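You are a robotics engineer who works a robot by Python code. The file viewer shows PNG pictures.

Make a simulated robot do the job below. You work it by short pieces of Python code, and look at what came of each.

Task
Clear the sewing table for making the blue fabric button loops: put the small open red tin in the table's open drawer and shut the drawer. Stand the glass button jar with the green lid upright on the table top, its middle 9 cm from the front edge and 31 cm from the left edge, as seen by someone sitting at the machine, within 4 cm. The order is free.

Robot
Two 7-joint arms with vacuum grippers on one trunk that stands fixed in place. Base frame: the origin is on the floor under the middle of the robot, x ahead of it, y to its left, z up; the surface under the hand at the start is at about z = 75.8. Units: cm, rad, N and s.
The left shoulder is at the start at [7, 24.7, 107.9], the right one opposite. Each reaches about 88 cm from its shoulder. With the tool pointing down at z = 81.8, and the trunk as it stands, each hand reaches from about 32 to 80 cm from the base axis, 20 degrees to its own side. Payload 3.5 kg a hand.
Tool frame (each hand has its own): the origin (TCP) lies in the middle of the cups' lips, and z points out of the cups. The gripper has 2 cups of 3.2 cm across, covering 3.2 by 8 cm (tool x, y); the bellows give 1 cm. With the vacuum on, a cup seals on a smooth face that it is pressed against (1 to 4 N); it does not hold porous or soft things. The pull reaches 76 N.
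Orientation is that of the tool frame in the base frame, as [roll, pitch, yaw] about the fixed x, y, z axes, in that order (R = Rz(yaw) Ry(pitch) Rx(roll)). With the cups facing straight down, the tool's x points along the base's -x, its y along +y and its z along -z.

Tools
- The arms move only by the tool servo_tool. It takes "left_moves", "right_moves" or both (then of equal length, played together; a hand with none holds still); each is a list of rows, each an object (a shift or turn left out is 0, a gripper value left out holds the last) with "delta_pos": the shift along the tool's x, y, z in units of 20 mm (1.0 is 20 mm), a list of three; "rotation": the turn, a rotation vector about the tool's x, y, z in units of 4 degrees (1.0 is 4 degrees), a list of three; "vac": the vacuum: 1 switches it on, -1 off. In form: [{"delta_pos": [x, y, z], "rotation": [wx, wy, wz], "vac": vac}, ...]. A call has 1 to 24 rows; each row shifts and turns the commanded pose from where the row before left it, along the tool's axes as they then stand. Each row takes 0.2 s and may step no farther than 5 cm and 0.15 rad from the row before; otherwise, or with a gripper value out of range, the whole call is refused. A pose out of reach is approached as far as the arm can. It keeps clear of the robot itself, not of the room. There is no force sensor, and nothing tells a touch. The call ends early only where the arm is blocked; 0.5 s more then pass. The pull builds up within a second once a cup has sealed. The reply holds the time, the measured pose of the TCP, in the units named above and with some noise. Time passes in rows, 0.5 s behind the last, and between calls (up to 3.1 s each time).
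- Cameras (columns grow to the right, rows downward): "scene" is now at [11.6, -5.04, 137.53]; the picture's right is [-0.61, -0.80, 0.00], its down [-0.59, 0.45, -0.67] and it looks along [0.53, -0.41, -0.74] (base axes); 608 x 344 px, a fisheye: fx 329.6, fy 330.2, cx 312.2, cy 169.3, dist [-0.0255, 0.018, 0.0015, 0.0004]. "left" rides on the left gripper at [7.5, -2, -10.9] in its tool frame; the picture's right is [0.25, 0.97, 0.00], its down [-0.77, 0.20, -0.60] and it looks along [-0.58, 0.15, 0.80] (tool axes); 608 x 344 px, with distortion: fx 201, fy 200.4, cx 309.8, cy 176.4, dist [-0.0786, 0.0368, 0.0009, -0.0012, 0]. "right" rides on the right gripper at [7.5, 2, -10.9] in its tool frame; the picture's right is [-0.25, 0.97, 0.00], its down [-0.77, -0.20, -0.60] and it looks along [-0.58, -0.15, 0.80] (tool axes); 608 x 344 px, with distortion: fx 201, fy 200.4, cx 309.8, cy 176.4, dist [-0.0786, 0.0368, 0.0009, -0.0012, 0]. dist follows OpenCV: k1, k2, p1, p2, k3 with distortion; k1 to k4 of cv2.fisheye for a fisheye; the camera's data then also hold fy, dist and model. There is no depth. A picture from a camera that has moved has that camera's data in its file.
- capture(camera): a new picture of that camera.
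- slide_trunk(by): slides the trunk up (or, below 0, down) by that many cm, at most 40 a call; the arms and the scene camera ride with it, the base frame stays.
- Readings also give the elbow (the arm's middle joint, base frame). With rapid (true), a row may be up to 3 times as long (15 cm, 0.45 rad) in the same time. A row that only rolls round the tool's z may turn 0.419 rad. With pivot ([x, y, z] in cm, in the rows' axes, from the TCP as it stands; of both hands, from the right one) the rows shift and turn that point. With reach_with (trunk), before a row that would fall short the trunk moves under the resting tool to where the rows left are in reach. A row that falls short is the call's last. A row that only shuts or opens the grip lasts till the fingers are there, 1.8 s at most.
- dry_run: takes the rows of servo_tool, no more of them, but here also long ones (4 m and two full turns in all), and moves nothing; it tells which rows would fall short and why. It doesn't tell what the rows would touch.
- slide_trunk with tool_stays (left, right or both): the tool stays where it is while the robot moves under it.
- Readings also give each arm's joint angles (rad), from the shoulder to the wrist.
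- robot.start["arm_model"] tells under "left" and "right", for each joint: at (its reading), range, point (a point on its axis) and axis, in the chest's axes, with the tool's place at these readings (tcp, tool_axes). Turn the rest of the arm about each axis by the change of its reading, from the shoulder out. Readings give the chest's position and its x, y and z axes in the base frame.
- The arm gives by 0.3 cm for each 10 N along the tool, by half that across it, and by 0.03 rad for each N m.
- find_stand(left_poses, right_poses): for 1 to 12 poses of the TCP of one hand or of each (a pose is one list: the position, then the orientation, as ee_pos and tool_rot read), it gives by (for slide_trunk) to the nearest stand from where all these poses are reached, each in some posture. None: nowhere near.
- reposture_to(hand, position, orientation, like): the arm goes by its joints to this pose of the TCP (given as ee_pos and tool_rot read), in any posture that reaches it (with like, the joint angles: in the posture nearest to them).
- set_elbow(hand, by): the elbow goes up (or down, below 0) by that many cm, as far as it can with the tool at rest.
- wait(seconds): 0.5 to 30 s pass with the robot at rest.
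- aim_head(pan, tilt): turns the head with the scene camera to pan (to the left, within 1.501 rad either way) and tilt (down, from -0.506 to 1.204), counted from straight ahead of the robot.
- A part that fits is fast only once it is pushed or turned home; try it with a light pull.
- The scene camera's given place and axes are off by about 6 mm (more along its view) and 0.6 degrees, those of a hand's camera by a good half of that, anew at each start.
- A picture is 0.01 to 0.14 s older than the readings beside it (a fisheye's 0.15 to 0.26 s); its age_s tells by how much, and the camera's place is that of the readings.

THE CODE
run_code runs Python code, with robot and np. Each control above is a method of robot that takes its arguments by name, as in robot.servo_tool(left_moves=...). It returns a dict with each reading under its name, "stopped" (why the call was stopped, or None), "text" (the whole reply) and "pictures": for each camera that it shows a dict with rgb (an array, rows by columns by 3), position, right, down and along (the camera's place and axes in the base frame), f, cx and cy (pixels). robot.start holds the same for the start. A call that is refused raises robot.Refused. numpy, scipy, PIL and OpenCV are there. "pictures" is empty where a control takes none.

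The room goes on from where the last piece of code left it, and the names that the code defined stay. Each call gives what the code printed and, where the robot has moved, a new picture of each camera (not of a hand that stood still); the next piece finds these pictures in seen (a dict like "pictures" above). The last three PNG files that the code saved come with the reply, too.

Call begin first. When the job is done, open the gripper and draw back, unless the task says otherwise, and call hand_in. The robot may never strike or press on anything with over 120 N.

Request:
begin()

```text
The code runs in /workdir/runs/start0.
time_s: 0.0
left_ee_pos: [52.85, -3.48, 98.37]
left_tool_rot: [-3.141, 0.0, 3.141]
left_joint angles: [2.286, -0.122, 0.991, 1.4, 1.019, -0.808, -0.033]
left_elbow: [34.45, 17.99, 129.6]
right_ee_pos: [48.02, -41.52, 100.21]
right_tool_rot: [3.141, 0.0, 3.14]
right_joint angles: [2.777, 0.253, -0.243, 1.881, 0.209, -0.831, -0.476]
right_elbow: [22.13, -34.49, 138.91]
trunk travel left (down, up): [-57.5, 26.5]
chest position: [0.09, -0.06, 107.93]
chest axes: [[1.0, 0.0002, -0.0002], [-0.0002, 1.0, 0.0002], [0.0002, -0.0002, 1.0]]
head pan, tilt: [-0.651, 0.838]
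at 0 s; pictures: scene, right, left
```

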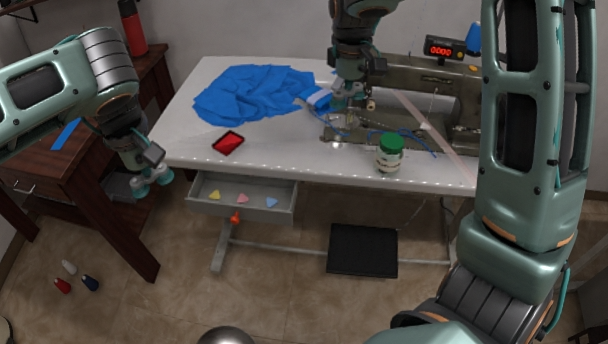

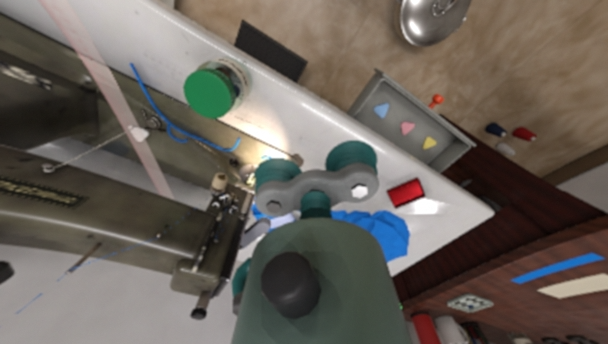

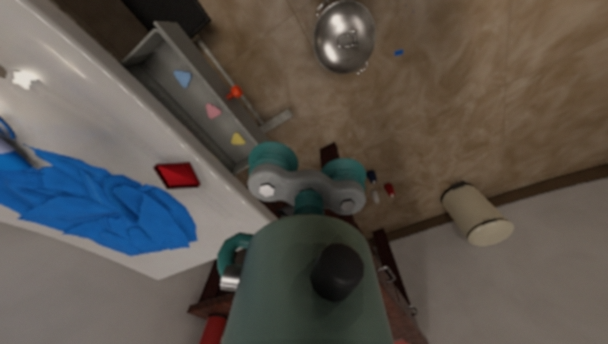

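```python
import cv2, os
from PIL import Image
S=robot.start
print(S.keys())
for k,v in S.items():
    if k not in('pictures','text'): print(k,v)
for c,p in S['pictures'].items():
    print(c,{k:v for k,v in p.items() if k!='rgb'})
def save(p,name,sc=3,box=None):
    im=p['rgb'] if isinstance(p,dict) else p
    if box: im=im[box[1]:box[3],box[0]:box[2]]
    Image.fromarray(cv2.resize(np.asarray(im,np.uint8),None,fx=sc,fy=sc,interpolation=cv2.INTER_CUBIC)).save(name)
for c in ['scene','right','left']: save(S['pictures'][c],c+'0.png',3)
print(os.listdir('.'))
```

```text
dict_keys(['stopped', 'text', 'time_s', 'left_ee_pos', 'left_tool_rot', 'left_joint angles', 'left_elbow', 'right_ee_pos', 'right_tool_rot', 'right_joint angles', 'right_elbow', 'trunk travel left (down, up)', 'chest position', 'chest axes', 'head pan, tilt', 'pictures', 'arm_model'])
stopped None
time_s 0.0
left_ee_pos [52.85, -3.48, 98.37]
left_tool_rot [-3.141, 0.0, 3.141]
left_joint angles [2.286, -0.122, 0.991, 1.4, 1.019, -0.808, -0.033]
left_elbow [34.45, 17.99, 129.6]
right_ee_pos [48.02, -41.52, 100.21]
right_tool_rot [3.141, 0.0, 3.14]
right_joint angles [2.777, 0.253, -0.243, 1.881, 0.209, -0.831, -0.476]
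right_elbow [22.13, -34.49, 138.91]
trunk travel left (down, up) [-57.5, 26.5]
chest position [0.09, -0.06, 107.93]
chest axes [[1.0, 0.0002, -0.0002], [-0.0002, 1.0, 0.0002], [0.0002, -0.0002, 1.0]]
head pan, tilt [-0.651, 0.838]
arm_model {'left': {'at': [2.28621, -0.12147, 0.9917, 1.39923, 1.01997, -0.80879, -0.03229], 'range': [[-1.15192, 2.96706], [-0.40143, 2.56563], [-2.56563, 2.56563], [0.03491, 2.51327], [-1.46608, 1.46608], [-2.00713, 2.00713], [-3.00197, 3.00197]], 'point': [[6.98, 17.44, 0.01], [6.98, 24.69, 0.0], [15.01, 23.39, 6.98], [34.62, 17.78, 21.78], [47.17, -3.64, 14.78], [52.79, -3.46, 9.42], [52.79, -3.46, 3.92]], 'axis': [[0.0, -1.0, 0.0002], [-0.6561, 0.0001, 0.7547], [-0.7491, 0.1211, -0.6513], [0.5992, 0.5431, -0.5883], [0.6899, 0.0226, 0.7235], [0.0325, -0.9995, 0.0001], [-0.0001, 0.0001, 1.0]], 'slides': [False, False, False, False, False, False, False], 'tcp': [52.79, -3.46, -9.58], 'tool_axes': [[-1.0, -0.0002, -0.0001], [-0.0002, 1.0, -0.0001], [0.0001, -0.0001, -1.0]]}, 'right': {'at': [2.77612, 0.25237, -0.24295, 1.88077, 0.20979, -0.8306, -0.47595], 'range': [[-1.15192, 2.96706], [-0.40143, 2.56563], [-2.56563, 2.56563], [0.03491, 2.51327], [-1.46608, 1.46608], [-2.00713, 2.00713], [-3.00197, 3.00197]], 'point': [[6.98, -17.4, 0.01], [6.98, -24.65, 0.01], [10.69, -27.33, 9.71], [22.09, -34.29, 31.07], [42.84, -38.98, 16.48], [47.94, -41.61, 11.24], [47.94, -41.61, 5.74]], 'axis': [[0.0, -1.0, 0.0002], [0.934, -0.0001, -0.3572], [0.3459, -0.2496, 0.9045], [0.3112, 0.9399, 0.1404], [-0.5994, 0.3088, -0.7385], [-0.458, -0.889, 0.0001], [0.0001, -0.0002, -1.0]], 'slides': [False, False, False, False, False, False, False], 'tcp': [47.94, -41.62, -7.76], 'tool_axes': [[-1.0, -0.0002, -0.0001], [-0.0002, 1.0, -0.0002], [0.0001, -0.0002, -1.0]]}}
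scene {'position': array([ 11.6 ,  -5.04, 137.53]), 'right': array([-0.6065, -0.7951,  0.    ]), 'down': array([-0.5906,  0.4505, -0.6695]), 'along': array([ 0.5323, -0.406 , -0.7428]), 'f': 329.6, 'cx': 312.2, 'cy': 169.3, 'fy': 330.2, 'dist': array([-0.0255,  0.018 ,  0.0015,  0.0004]), 'model': 'fisheye', 'age_s': 0.186}
right {'position': array([ 40.41, -39.56, 111.19]), 'right': array([2.534e-01, 9.674e-01, 6.000e-04]), 'down': array([ 0.771 , -0.2024,  0.6038]), 'along': array([ 0.5843, -0.1525, -0.7971]), 'f': 201.0, 'cx': 309.8, 'cy': 176.4, 'fy': 200.4, 'dist': array([-0.0786,  0.0368,  0.0009, -0.0012,  0.    ]), 'model': 'radial', 'age_s': 0.029}
left {'position': array([ 45.34,  -5.42, 109.16]), 'right': array([-2.524e-01,  9.676e-01,  5.000e-04]), 'down': array([0.7718, 0.201 , 0.6033]), 'along': array([ 0.5836,  0.1527, -0.7976]), 'f': 201.0, 'cx': 309.8, 'cy': 176.4, 'fy': 200.4, 'dist': array([-0.0786,  0.0368,  0.0009, -0.0012,  0.    ]), 'model': 'radial', 'age_s': 0.033}
['now.json', '.link', 'left0.png', '.new', '.mark', '.shown', 'right0.png', 'scene0.png', 'printed.txt', 'pics']
at 0 s; pictures: scene0.png, right0.png, left0.png
```

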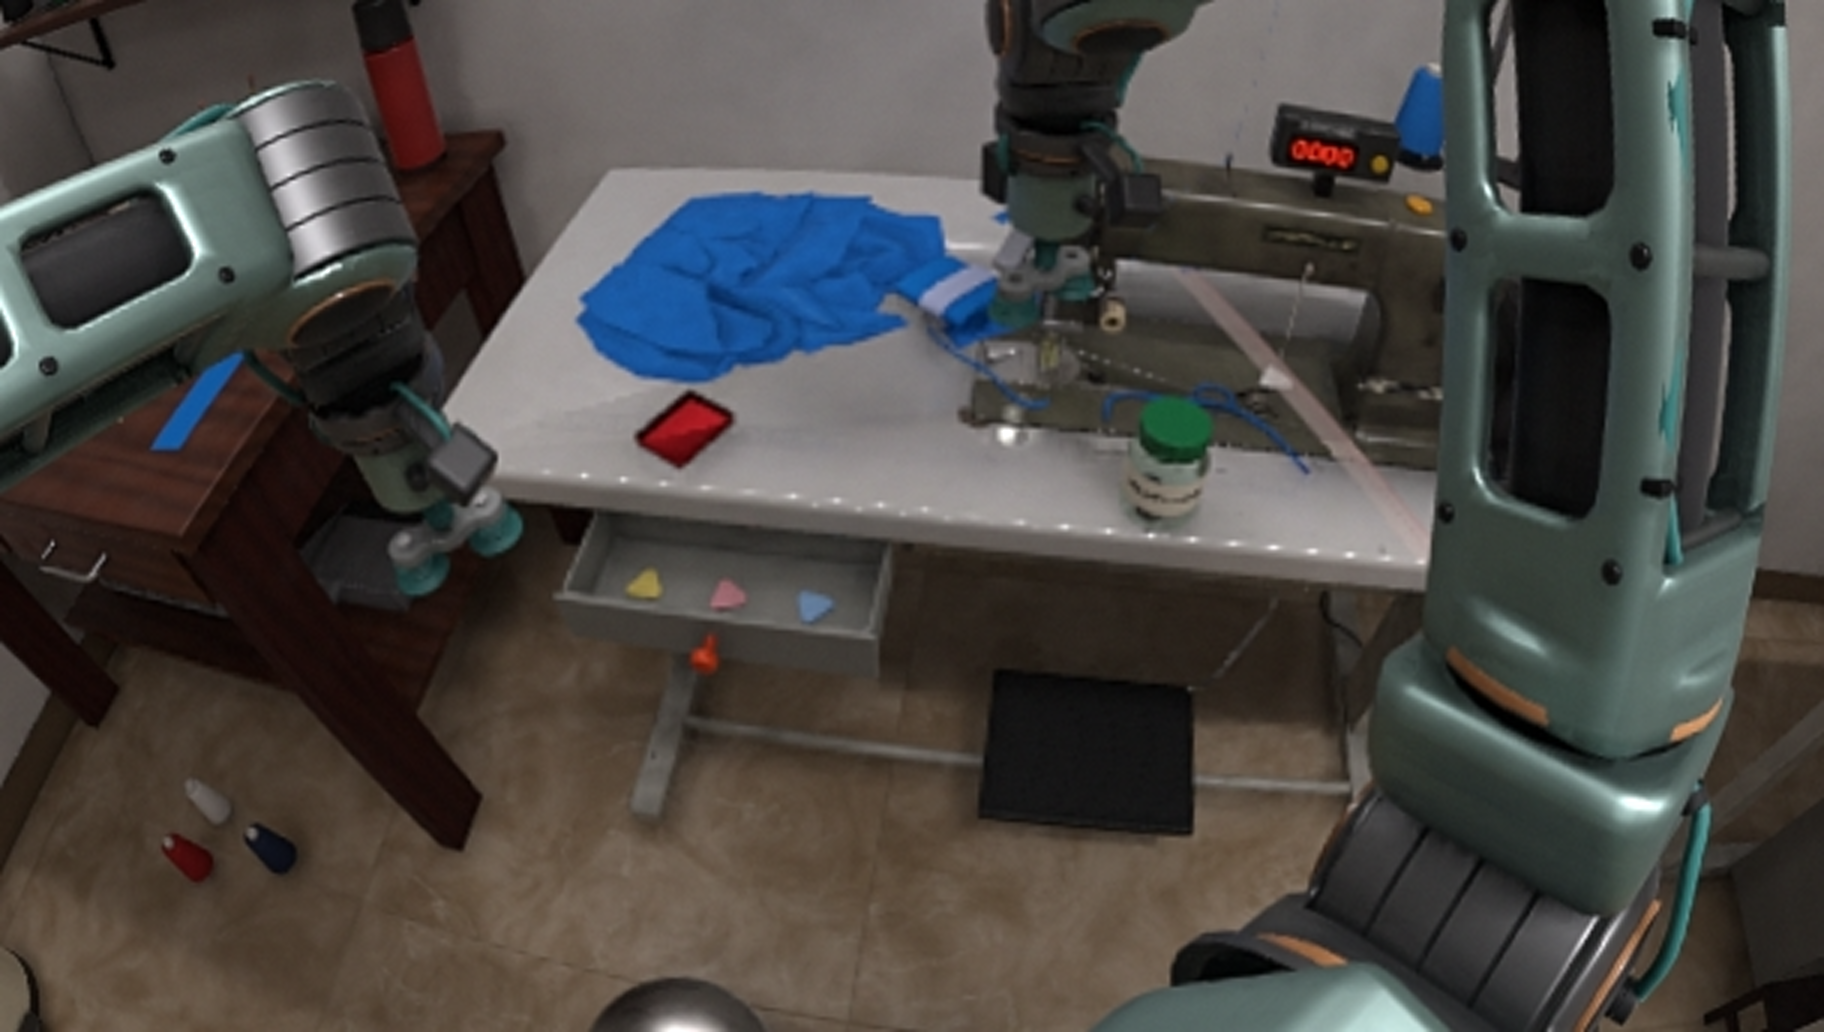

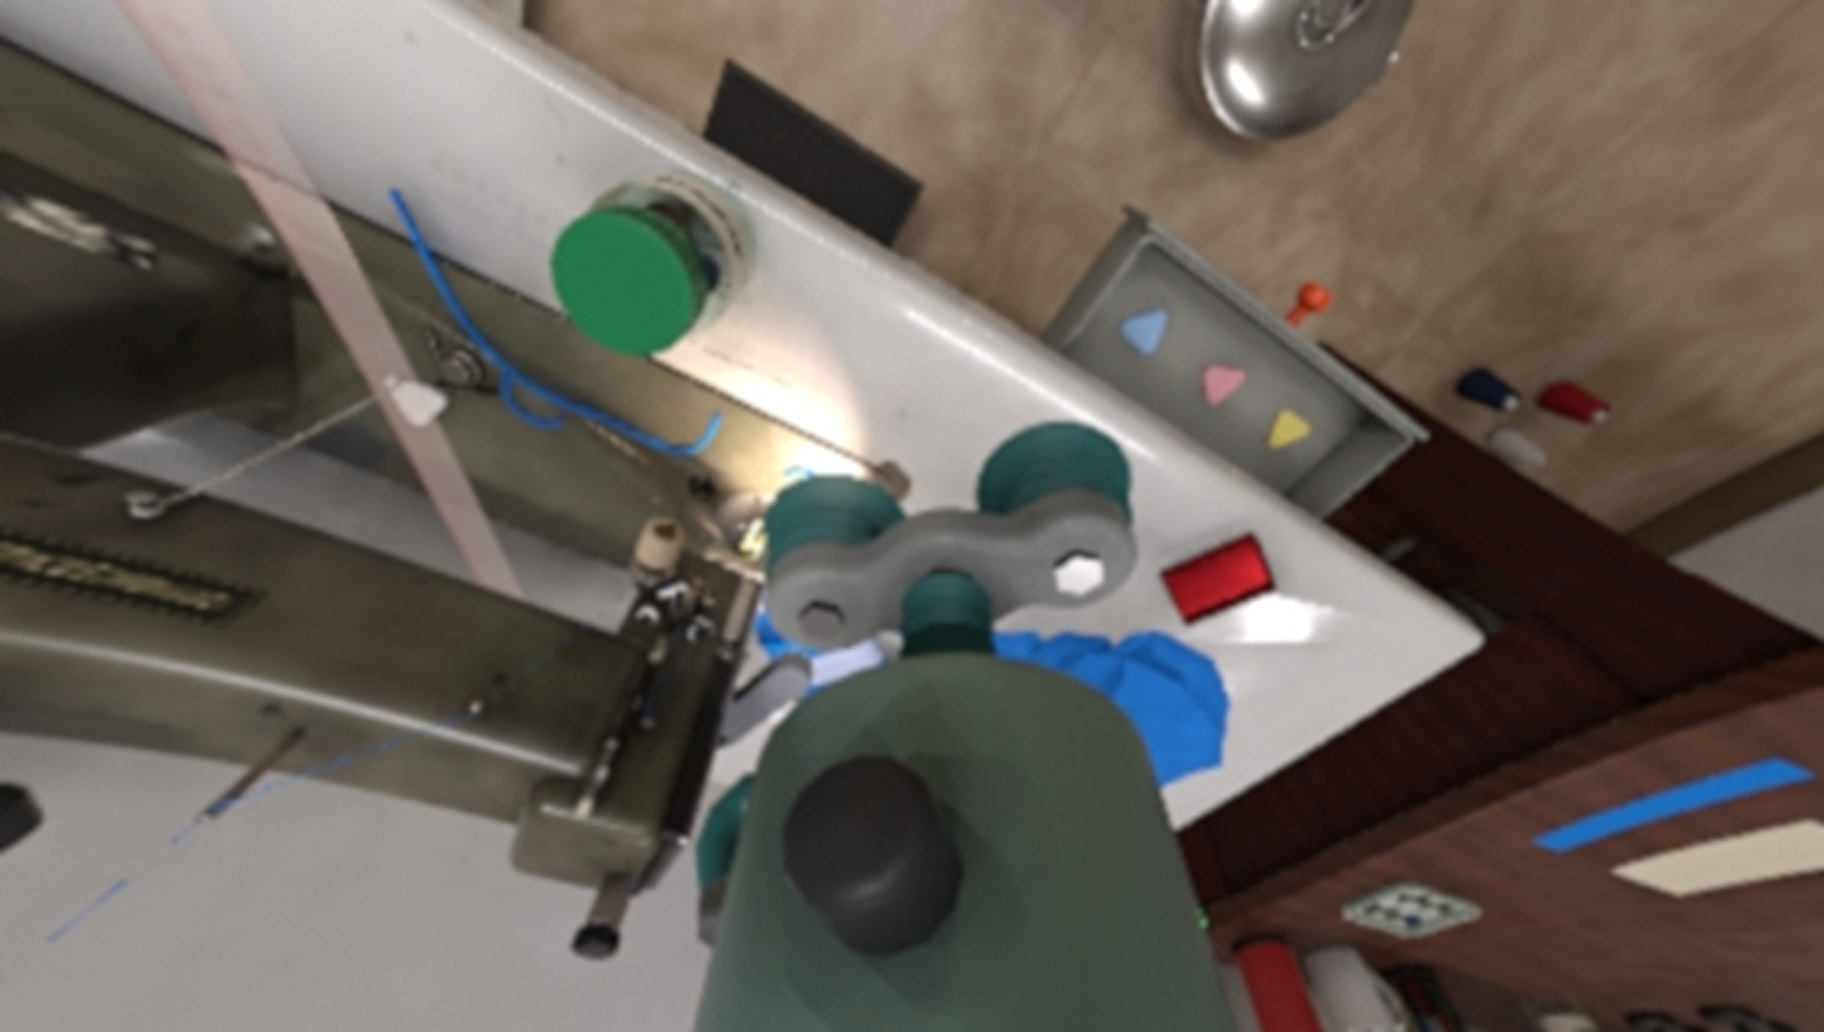

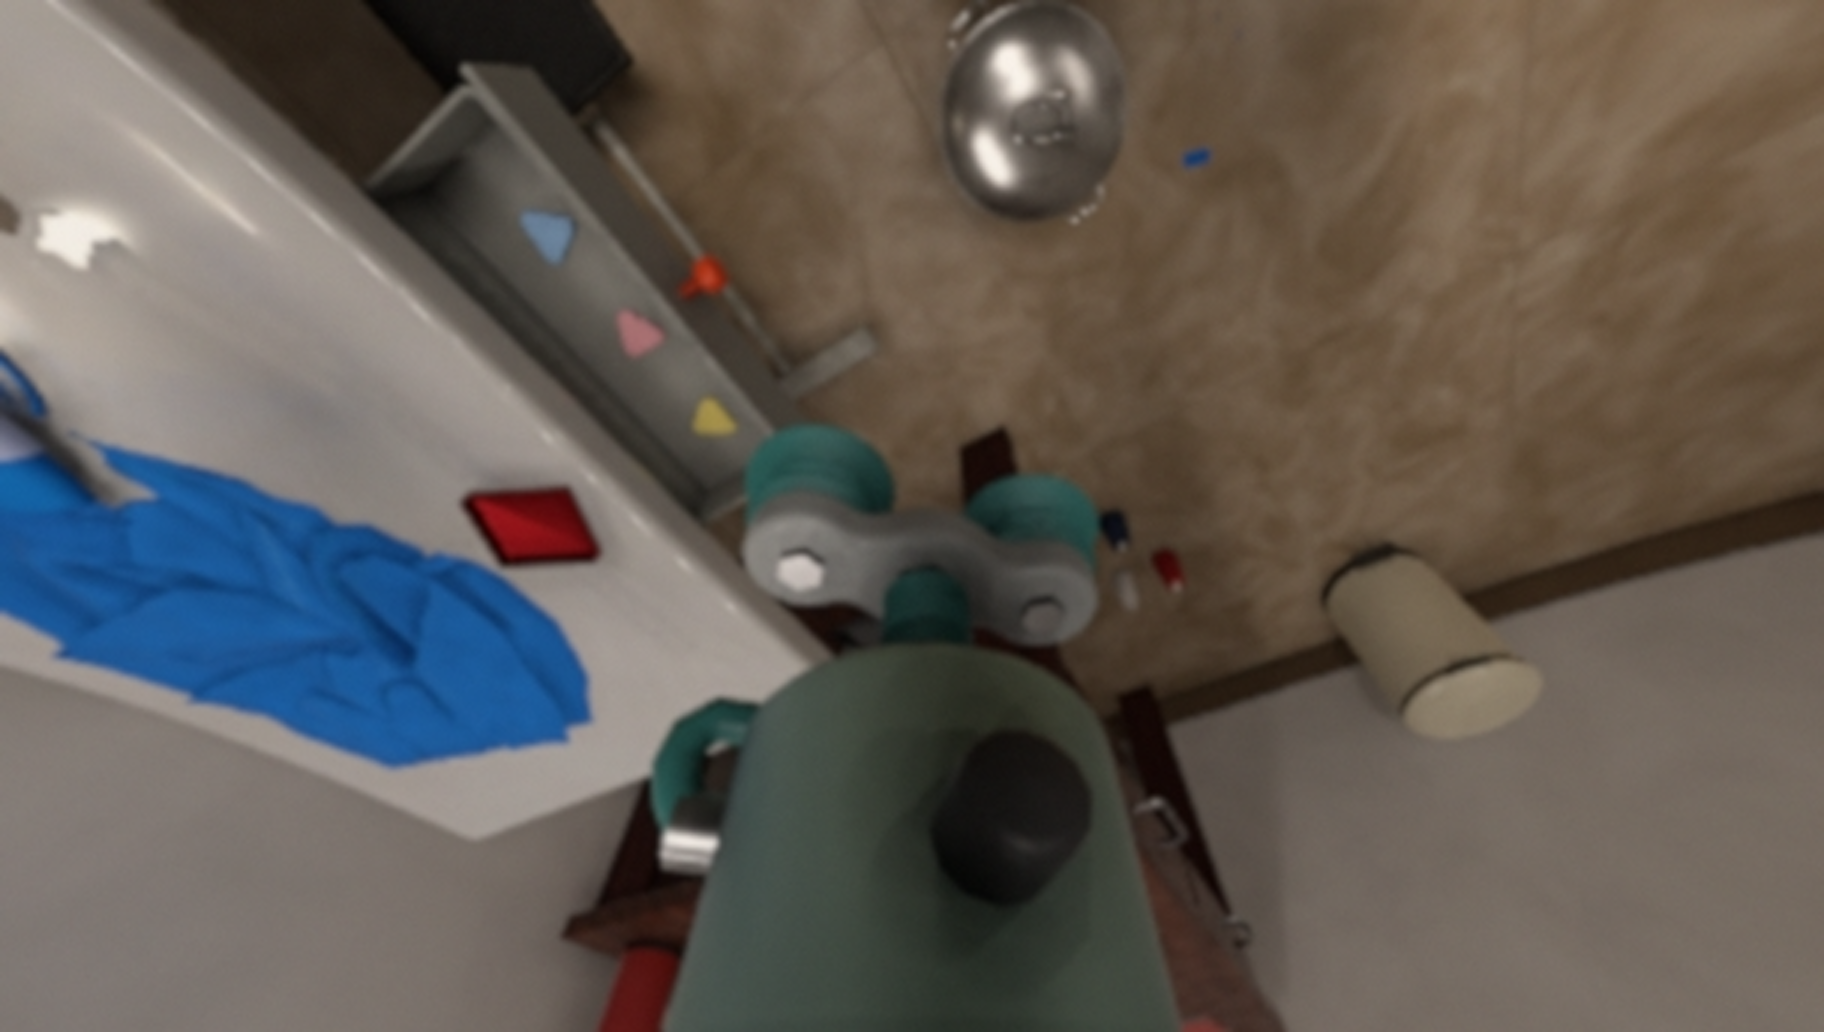

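```python
from scipy.spatial.transform import Rotation as Rot
np.set_printoptions(precision=2,suppress=True,linewidth=160)
def K(p): return np.array([[p['f'],0,p['cx']],[0,p['fy'],p['cy']],[0,0,1.]])
def CR(p): return np.array([p['right'],p['down'],p['along']]).T
def ray(p,u,v,sc=1,off=(0,0)):
    u=(u+.5)/sc-.5+off[0]; v=(v+.5)/sc-.5+off[1]
    pt=np.array([[[u,v]]],float)
    if p['model']=='fisheye': n=cv2.fisheye.undistortPoints(pt,K(p),np.array(p['dist'],float))[0,0]
    else: n=cv2.undistortPointsIter(pt,K(p),np.array(p['dist'],float),None,None,(3,100,1e-9))[0,0]
    d=CR(p)@np.array([n[0],n[1],1]); return np.array(p['position'],float),d/np.linalg.norm(d)
def onz(p,u,v,z,sc=1,off=(0,0)):
    o,d=ray(p,u,v,sc,off); return o+d*(z-o[2])/d[2]
def proj(p,X):
    X=np.atleast_2d(np.array(X,float)); c=(X-p['position'])@CR(p)
    if p['model']=='fisheye': r=cv2.fisheye.projectPoints(c[None],np.zeros(3),np.zeros(3),K(p),np.array(p['dist'],float))[0][0]
    else: r=cv2.projectPoints(c,np.zeros(3),np.zeros(3),K(p),np.array(p['dist'],float))[0][:,0]
    return r
def tri(rs):
    A=np.zeros((3,3));b=np.zeros(3)
    for o,d in rs:
        M=np.eye(3)-np.outer(d,d);A+=M;b+=M@o
    X=np.linalg.solve(A,b)
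    return X,np.array([np.linalg.norm(np.cross(X-o,d)) for o,d in rs])
P=S['pictures'];s0,r0,l0=P['scene'],P['right'],P['left']
def T3(n,s=None,r=None,l=None):
    rs=[ray(p,*q,3) for p,q in((s0,s),(r0,r),(l0,l)) if q]
    print(n,*tri(rs))
T3('lid',(1176,421),(625,280))
T3('yellow',(645,585),(1288,429),(712,418))
T3('pink',(727,597),(1221,383),(637,333))
T3('blue',(814,605),(1146,330),(548,235))
T3('knob',(705,658),(1314,298),(708,274))
T3('drawer FL',(558,596),(1428,436))
T3('drawer FR',(880,636),(1126,208),(463,66))
T3('tin a',(690,393),(1186,622),(503,563))
T3('tin b',(733,415),(1162,574),(465,497))
T3('tin c',(680,465),(1253,534),(569,488))
T3('tin d',(637,436),(1277,588),(600,556))
T3('table BL',(611,170),None,(476,840))
for n,p,q in [('FL',r0,(1484,640)),('BL',s0,(611,170)),('BL',l0,(476,840)),('L',s0,(445,410)),('L',r0,(1180,828)),('L',l0,(650,776)),('F',s0,(500,478)),('F',s0,(900,512)),('F',s0,(1420,562)),('F',r0,(450,0)),('F',r0,(900,262)),('F',r0,(1300,505))]:
    print(n,onz(p,*q,75.8,3))
```

```text
lid [ 43.17 -51.86  88.08] [0.16 0.16]
yellow [ 70.   -16.37  67.44] [0.57 0.25 0.35]
pink [ 64.43 -21.99  67.34] [0.44 0.22 0.26]
blue [ 58.85 -27.65  67.47] [0.42 0.34 0.16]
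knob [ 58.29 -16.64  69.63] [0.38 0.23 0.19]
drawer FL [70.07 -8.36 72.22] [0.19 0.19]
drawer FR [ 50.06 -29.13  71.04] [0.83 1.03 0.33]
tin a [ 79.83 -28.23  77.26] [0.59 0.15 0.45]
tin b [ 74.38 -29.95  77.12] [0.76 0.35 0.42]
tin c [ 72.16 -23.15  76.83] [0.63 0.18 0.47]
tin d [ 77.38 -21.32  77.48] [0.63 0.05 0.66]
table BL [135.46 -42.32  73.9 ] [0.75 0.75]
FL [90.99 -1.21 75.8 ]
BL [133.04 -41.06  75.8 ]
BL [129.13 -40.28  75.8 ]
L [97.46 -6.76 75.8 ]
L [118.83 -28.22  75.8 ]
L [108.13 -19.1   75.8 ]
F [83.68 -8.67 75.8 ]
F [ 57.47 -36.06  75.8 ]
F [ 25.29 -68.54  75.8 ]
F [ 31.77 -59.58  75.8 ]
F [ 47.74 -43.2   75.8 ]
F [ 70.97 -19.51  75.8 ]
at 0 s; pictures: none, as the robot has not moved
```

```python
AM=S['arm_model']
def fk(h,q,full=False):
    m=AM[h];R=np.eye(3);t=np.zeros(3);pts=[]
    for i in range(7):
        a=np.array(m['axis'][i]);a=a/np.linalg.norm(a);p=np.array(m['point'][i])
        pts.append(R@p+t)
        Ri=Rot.from_rotvec(a*(q[i]-m['at'][i])).as_matrix()
        t=R@(p-Ri@p)+t;R=R@Ri
    pos=R@np.array(m['tcp'])+t;RR=R@np.array(m['tool_axes']).T
    return (pos,RR,np.array(pts)) if full else (pos,RR)
for h in AM:
    pts=np.array(AM[h]['point']);print(h,np.linalg.norm(np.diff(pts,axis=0),axis=1))
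    for e in [0.035,0.2,0.4,0.6,1.0]:
        q=list(AM[h]['at']);q[3]=e
        pos,RR,pts=fk(h,q,True);print(e,np.linalg.norm(pts[5]-pts[1]),np.linalg.norm(pos-pts[5]))
for x in [72,74,76,78,80]:
  for z in [76,88]:
    try: print(x,z,robot.find_stand(right_poses=[[x,-27,z,np.pi,0,np.pi/2]]))
    except Exception as e: print(x,z,e)
```

```text
left [ 7.25 10.72 25.2  25.79  7.77  5.5 ]
0.035 65.83281982204153 18.999999999999996
0.2 66.03008068473416 19.0
0.4 65.67819380763854 19.000000000000004
0.6 64.68242420607925 19.000000000000007
1.0 60.80814865376696 19.0
right [ 7.25 10.73 25.19 25.8   7.77  5.5 ]
0.035 69.04998707251103 19.000002631578774
0.2 69.22868731118844 19.000002631578774
0.4 68.81524407649421 19.000002631578763
0.6 67.7155335477232 19.000002631578763
1.0 63.5083202430191 19.000002631578763
72 76 {'stopped': None, 'text': 'by: -10.0', 'by': -10.0, 'pictures': {}}
72 88 {'stopped': None, 'text': 'by: 0.0', 'by': 0.0, 'pictures': {}}
74 76 {'stopped': None, 'text': 'by: None', 'by': None, 'pictures': {}}
74 88 {'stopped': None, 'text': 'by: None', 'by': None, 'pictures': {}}
76 76 {'stopped': None, 'text': 'by: None', 'by': None, 'pictures': {}}
76 88 {'stopped': None, 'text': 'by: None', 'by': None, 'pictures': {}}
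78 76 {'stopped': None, 'text': 'by: None', 'by': None, 'pictures': {}}
78 88 {'stopped': None, 'text': 'by: None', 'by': None, 'pictures': {}}
80 76 {'stopped': None, 'text': 'by: None', 'by': None, 'pictures': {}}
80 88 {'stopped': None, 'text': 'by: None', 'by': None, 'pictures': {}}
at 0 s; pictures: scene
```

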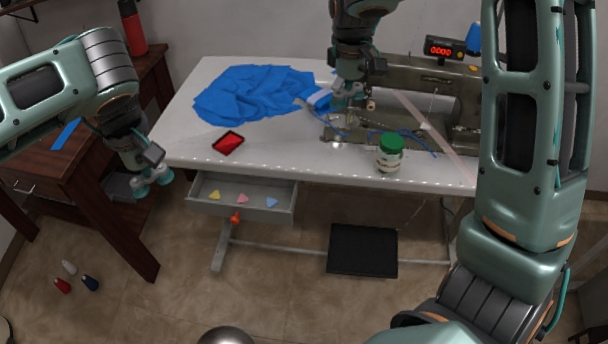

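```python
ST=dict(S)
def upd(r):
    for k,v in r.items():
        if k not in('pictures','text','stopped'): ST[k]=v
    return r
def pose(h): return np.array(ST[h+'_ee_pos'],float),Rot.from_euler('xyz',ST[h+'_tool_rot']).as_matrix()
def down(yaw): return Rot.from_euler('xyz',[np.pi,0,np.radians(yaw)]).as_matrix()
def mkrows(p0,R0,p1,R1,step=3.0,rstep=0.12,n=None):
    rv=Rot.from_matrix(R0.T@R1).as_rotvec();d=np.array(p1,float)-p0
    if n is None: n=max(1,int(np.ceil(max(np.linalg.norm(d)/step,np.linalg.norm(rv)/rstep))))
    rows=[]
    for i in range(n):
        Ri=R0@Rot.from_rotvec(rv*i/n).as_matrix()
        rows.append({'delta_pos':(Ri.T@d/n/2).tolist(),'rotation':(rv/n/np.radians(4)).tolist()})
    return rows
def show(r,h=None):
    print('t',ST['time_s'],'stopped',r['stopped'],'chest',ST['chest position'][2])
    for hh in ([h] if h else ['left','right']):
        print(hh,ST[hh+'_ee_pos'],ST[hh+'_tool_rot'],'q',ST[hh+'_joint angles'],'elb',ST[hh+'_elbow'])
def go(h,p1,R1=None,step=3.0,rstep=0.12,dry=False,quiet=False,**kw):
    p0,R0=pose(h)
    if R1 is None:R1=R0
    rows=mkrows(p0,R0,p1,R1,step,rstep)
    if dry:
        r=robot.dry_run(**{h+'_moves':rows[:24]});print(r['text']);return r
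    for i in range(0,len(rows),24):
        r=upd(robot.servo_tool(**{h+'_moves':rows[i:i+24]},**kw))
        if r['stopped']: print(r['text']);break
    if not quiet: show(r,h)
    return r
def cap(c):
    r=upd(robot.capture(camera=c));return r['pictures'][c]
# machine head location
T3('spool',(1113,316),(660,535))
print(onz(l0,430,190,66.8,3),onz(l0,700,490,66.8,3),onz(s0,620,550,66.8,3),onz(s0,870,575,66.8,3))
go('left',[48,22,103],down(180),dry=True)
go('right',[60,-24,92],down(180),dry=True)
```

```text
spool [ 53.07 -54.8   90.48] [0.36 0.36]
[ 58.01 -34.84  66.8 ] [ 77.1  -17.26  66.8 ] [ 76.61 -16.15  66.8 ] [ 59.59 -33.89  66.8 ]
every row is in reach
every row is in reach
at 0 s; pictures: scene
```

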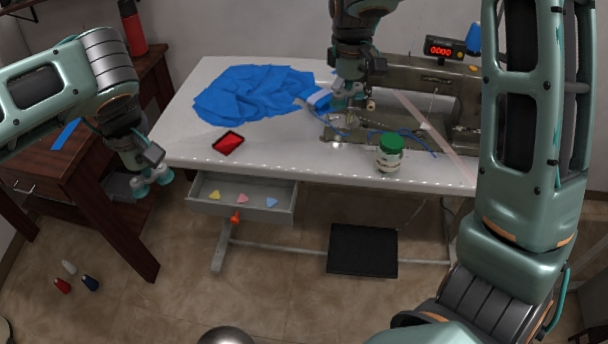

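```python
go('left',[46,20,103],down(180))
go('right',[50,-28,100],down(180))
go('right',[60,-24,92],down(180))
r1=cap('right');s1=cap('scene');save(r1,'a.png');save(s1,'b.png')
```

```text
t 3.0 stopped None chest 107.94
left [46.01, 20.04, 103.05] [-3.141, 0.0, 3.141] q [2.574, 0.482, 0.871, 1.979, 1.096, -0.73, -0.209] elb [26.55, 39.3, 134.52]
t 4.6 stopped None chest 107.94
right [49.59, -28.3, 99.93] [3.141, 0.0, 3.14] q [2.752, 0.134, 0.047, 1.941, 0.208, -0.805, -0.159] elb [23.36, -29.19, 139.52]
t 6.2 stopped None chest 107.86
right [60.23, -23.43, 92.04] [3.141, 0.0, 3.14] q [2.374, 0.052, 0.133, 1.562, 0.188, -0.812, -0.079] elb [34.15, -26.1, 131.18]
at 6 s; pictures: scene, right, left, a.png, b.png
```

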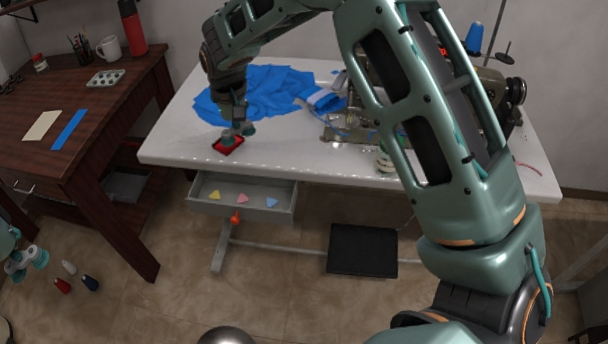

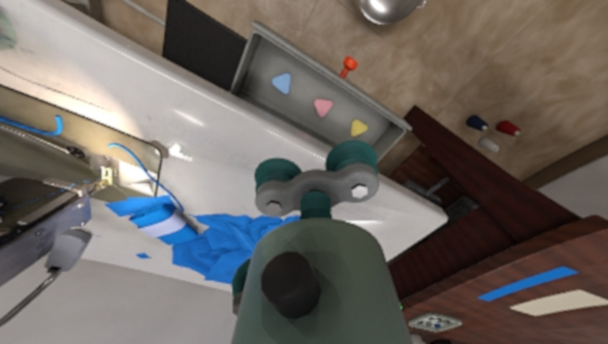

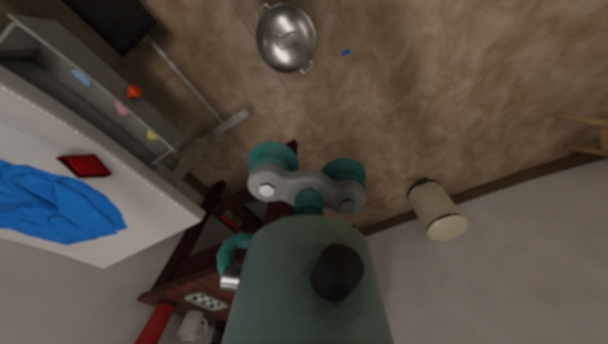

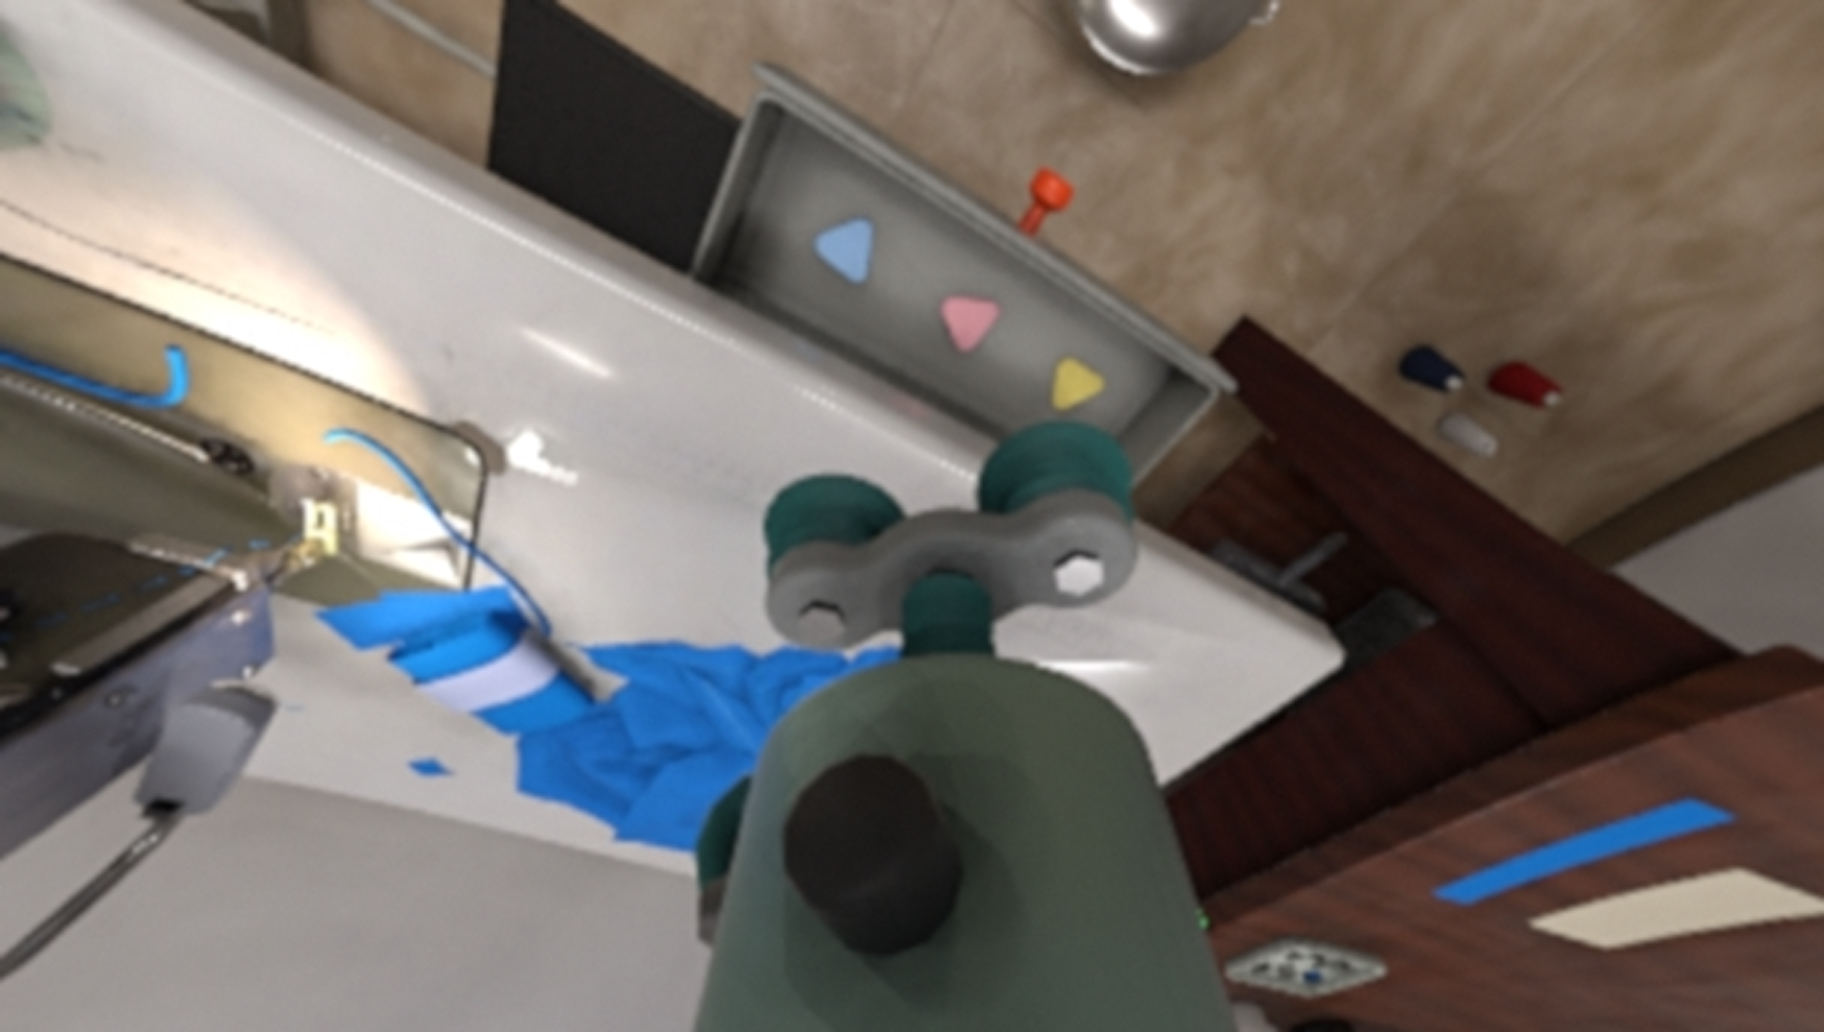

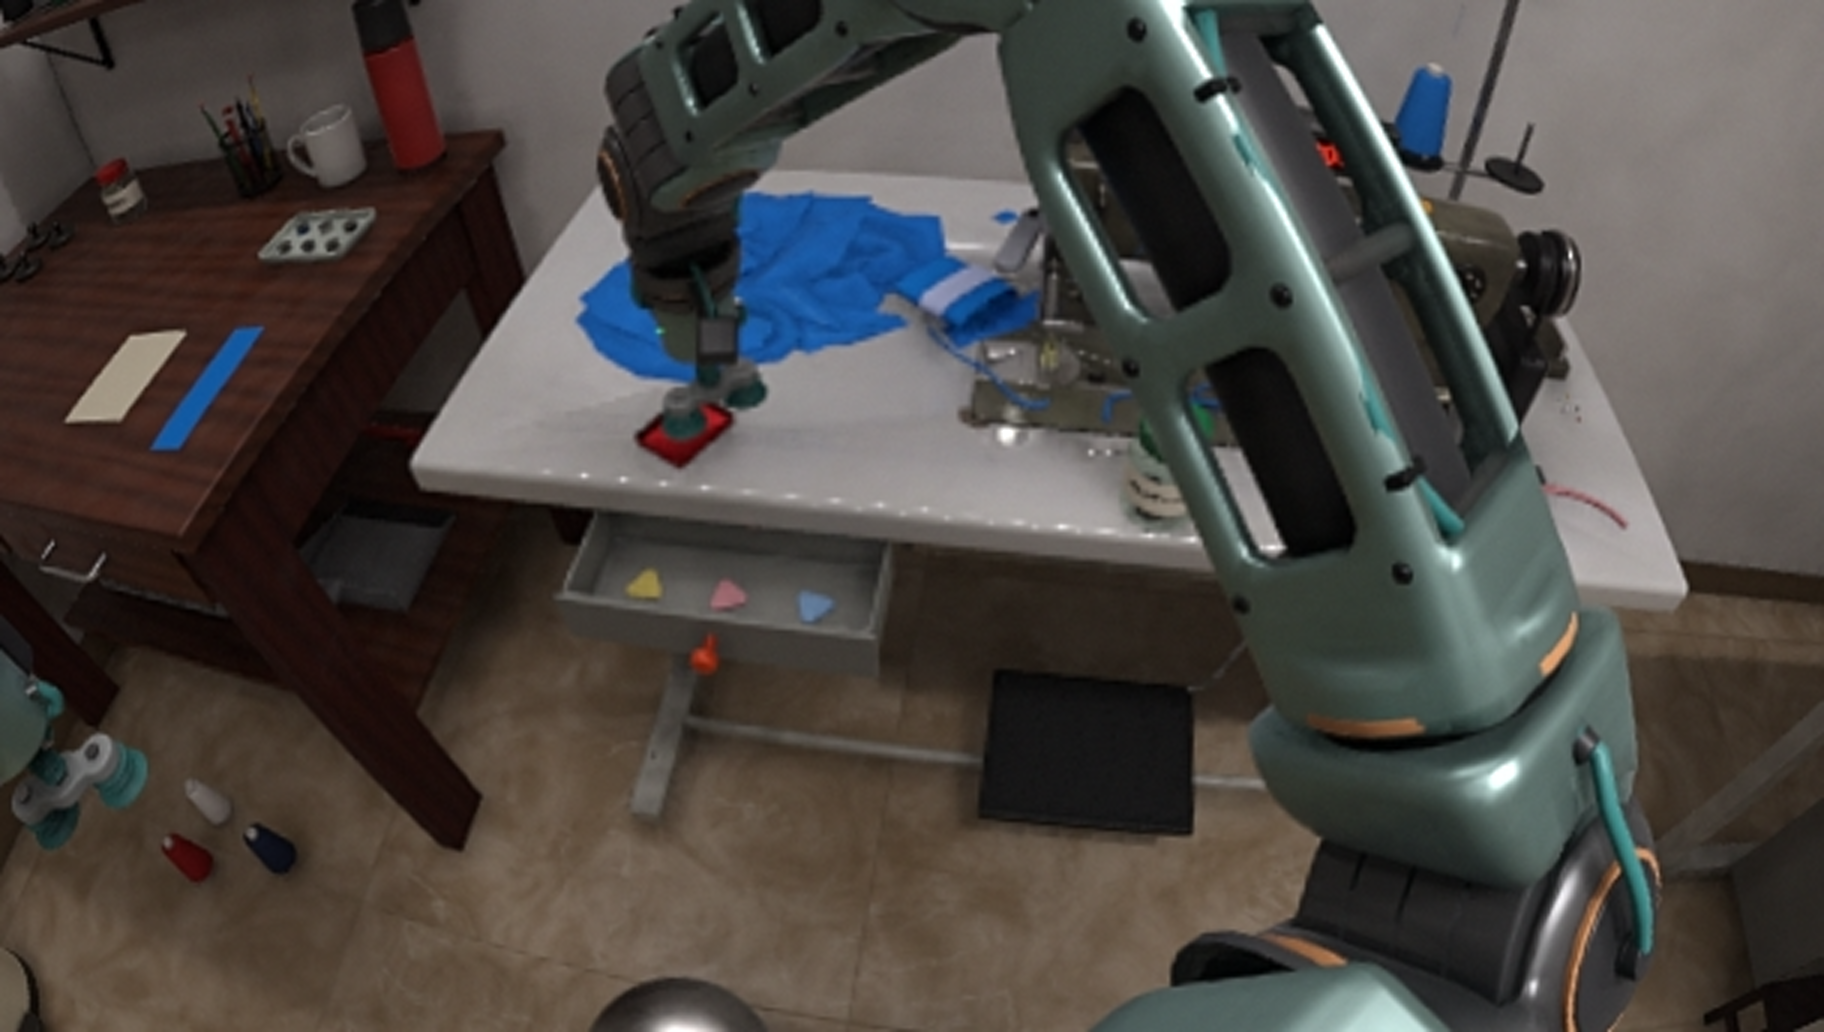

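```python
def ortho(p,c,z,half=(20,15),ppc=30,ang=0,grid=1):
    # picture up = direction ang (deg), right = ang-90
    a=np.radians(ang);ev=np.array([np.cos(a),np.sin(a)]);eu=np.array([ev[1],-ev[0]])
    W=int(2*half[0]*ppc);H=int(2*half[1]*ppc)
    U,V=np.meshgrid((np.arange(W)-W/2)/ppc,-(np.arange(H)-H/2)/ppc)
    X=np.stack([c[0]+U*eu[0]+V*ev[0],c[1]+U*eu[1]+V*ev[1],np.full_like(U,z)],-1).reshape(-1,3)
    cc=(X-p['position'])@CR(p);x=cc[:,0]/cc[:,2];y=cc[:,1]/cc[:,2];r2=x*x+y*y;d=p['dist']
    if p['model']=='fisheye':
        r=np.sqrt(r2)+1e-9;th=np.arctan(r);s=th*(1+d[0]*th**2+d[1]*th**4+d[2]*th**6+d[3]*th**8)/r;xd,yd=x*s,y*s
    else:
        s=1+d[0]*r2+d[1]*r2**2;xd=x*s+2*d[2]*x*y+d[3]*(r2+2*x*x);yd=y*s+d[2]*(r2+2*y*y)+2*d[3]*x*y
    mx=(xd*p['f']+p['cx']);my=(yd*p['fy']+p['cy']);mx[cc[:,2]<=0]=-10
    im=cv2.remap(np.asarray(p['rgb'],np.uint8),mx.reshape(H,W).astype('f4'),my.reshape(H,W).astype('f4'),cv2.INTER_CUBIC)
    if grid:
        for i in range(-int(half[0]),int(half[0])+1,grid):
            for j in range(-int(half[1]),int(half[1])+1,grid):
                cv2.circle(im,(int(W/2+i*ppc),int(H/2-j*ppc)),3 if i%5==0 and j%5==0 else 1,(0,255,255) if (i or j) else (255,0,255),-1)
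    return im
go('right',[62,-26,88],down(90),dry=True)
go('right',[62,-26,88],down(90))
r2=cap('right')
go('right',[69,-30,88],down(90))
r3=cap('right');save(r2,'a.png');save(r3,'b.png')
```

```text
every row is in reach
t 9.4 stopped None chest 107.99
right [62.04, -26.32, 87.94] [3.139, 0.005, 1.571] q [2.21, 0.239, 0.384, 1.449, 0.614, -0.716, 1.187] elb [36.97, -32.1, 126.4]
t 10.6 stopped None chest 107.99
right [68.76, -29.93, 88.09] [-3.137, -0.006, 1.575] q [2.051, 0.175, 0.279, 1.047, 0.574, -0.949, 1.063] elb [39.53, -30.0, 121.5]
at 11 s; pictures: scene, right, a.png, b.png
```

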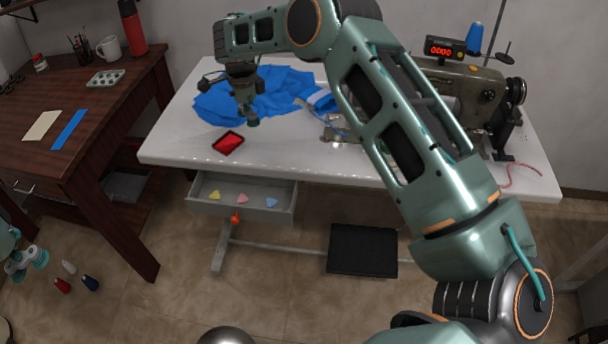

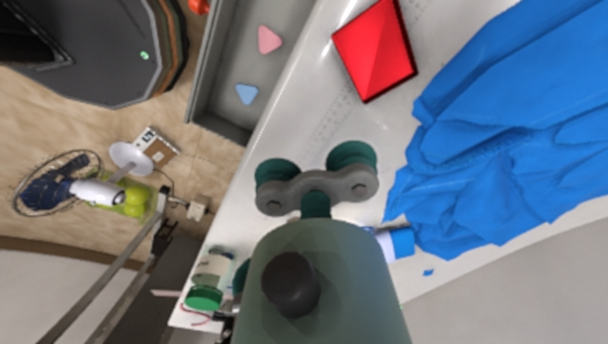

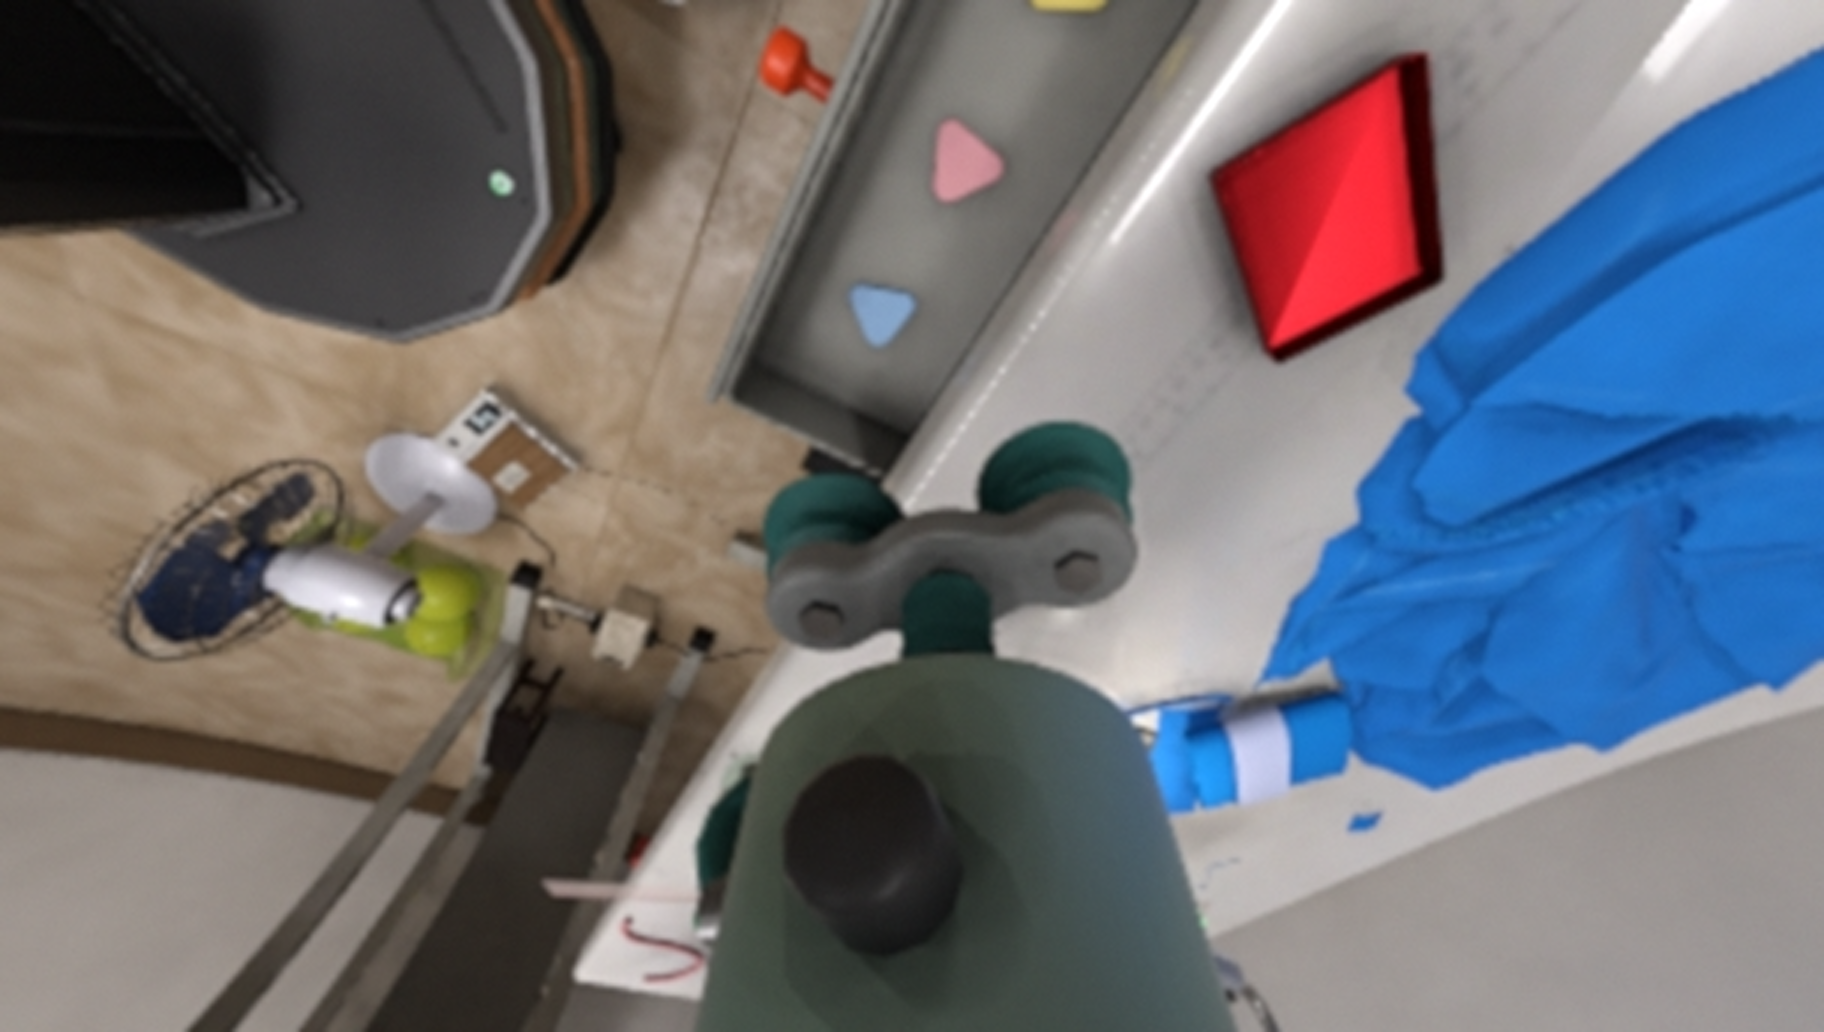

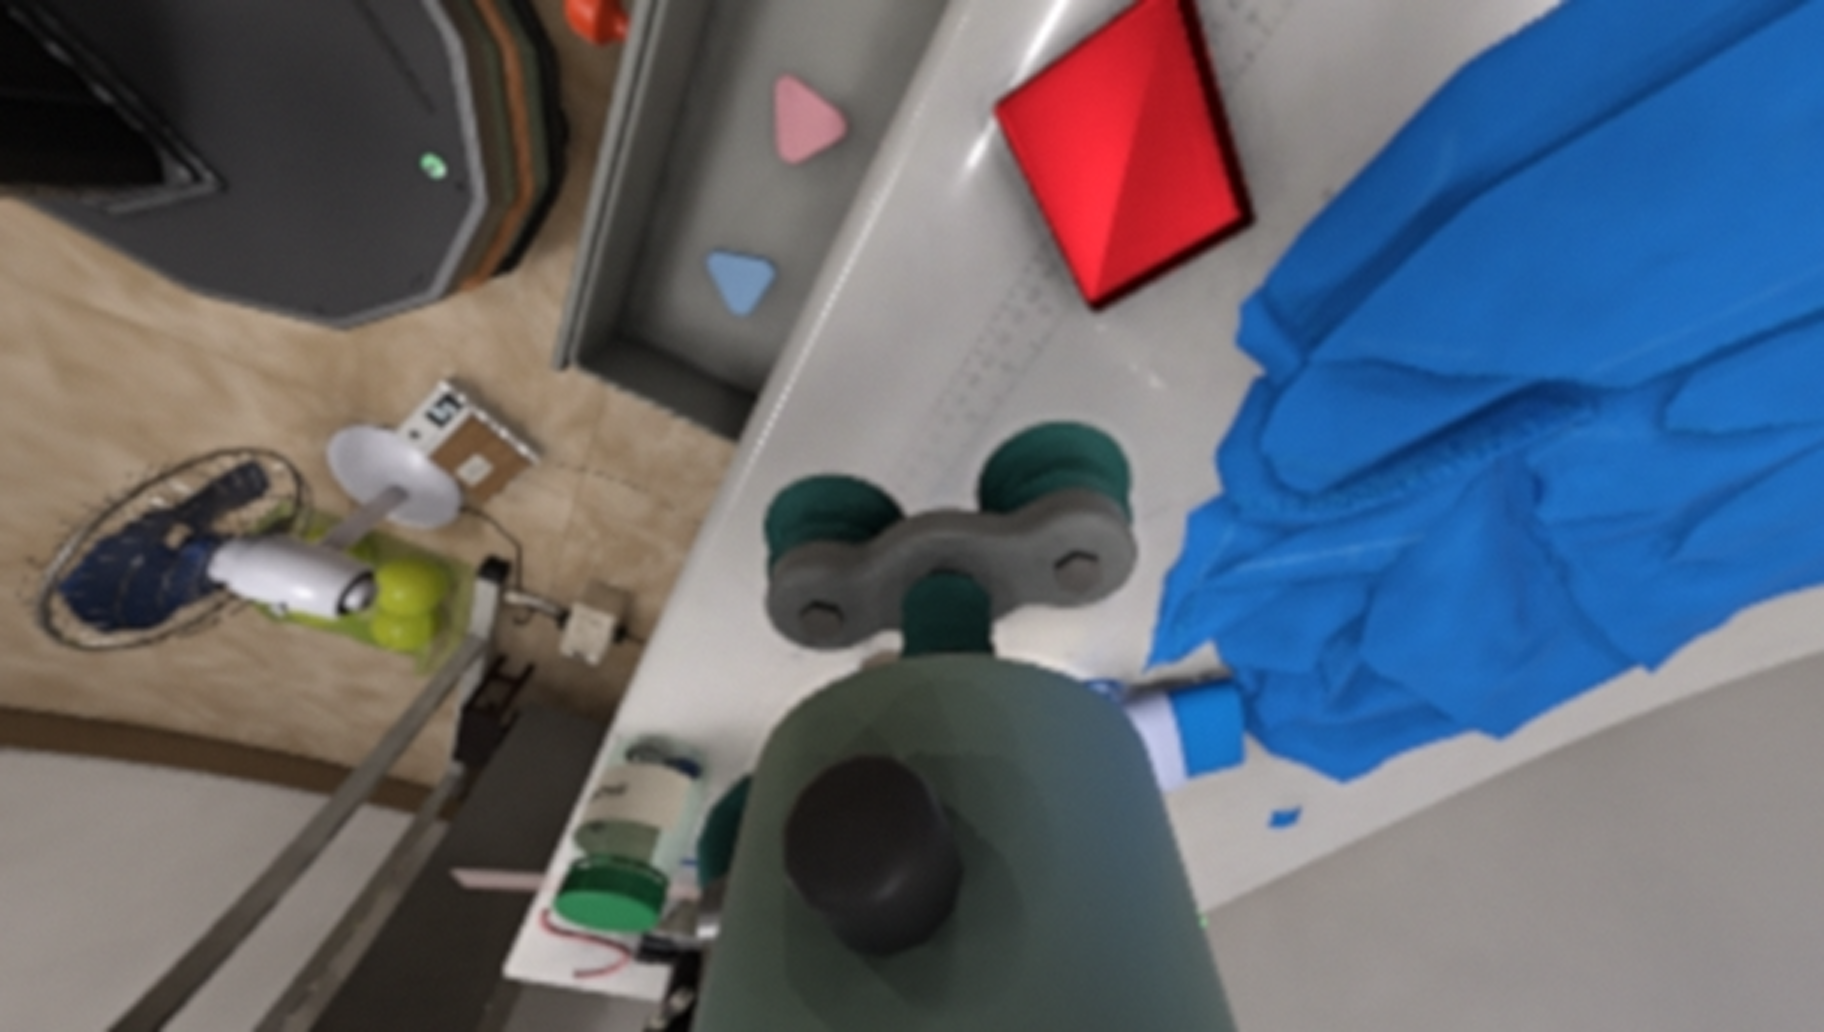

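```python
go('right',[69,-23,86],down(90))
r4=cap('right')
go('right',[60,-18,84],down(135))
r5=cap('right')
go('right',[54,-14,80],down(135))
r6=cap('right')
save(r4,'a.png');save(r5,'b.png');save(r6,'c.png')
```

```text
t 11.7 stopped None chest 107.99
right [69.01, -22.93, 85.98] [3.137, 0.0, 1.575] q [2.007, 0.082, 0.36, 1.042, 0.6, -0.899, 1.159] elb [40.43, -26.83, 120.62]
t 13.5 stopped None chest 107.99
right [60.22, -18.08, 83.89] [-3.135, 0.0, 2.355] q [2.18, 0.056, 0.335, 1.524, 0.393, -0.654, 0.693] elb [37.74, -25.54, 126.04]
t 14.5 stopped None chest 107.99
right [54.04, -13.79, 80.13] [3.14, 0.0, 2.351] q [2.175, 0.033, 0.419, 1.74, 0.4, -0.449, 0.829] elb [37.68, -24.58, 125.83]
at 15 s; pictures: scene, right, a.png, b.png, c.png
```

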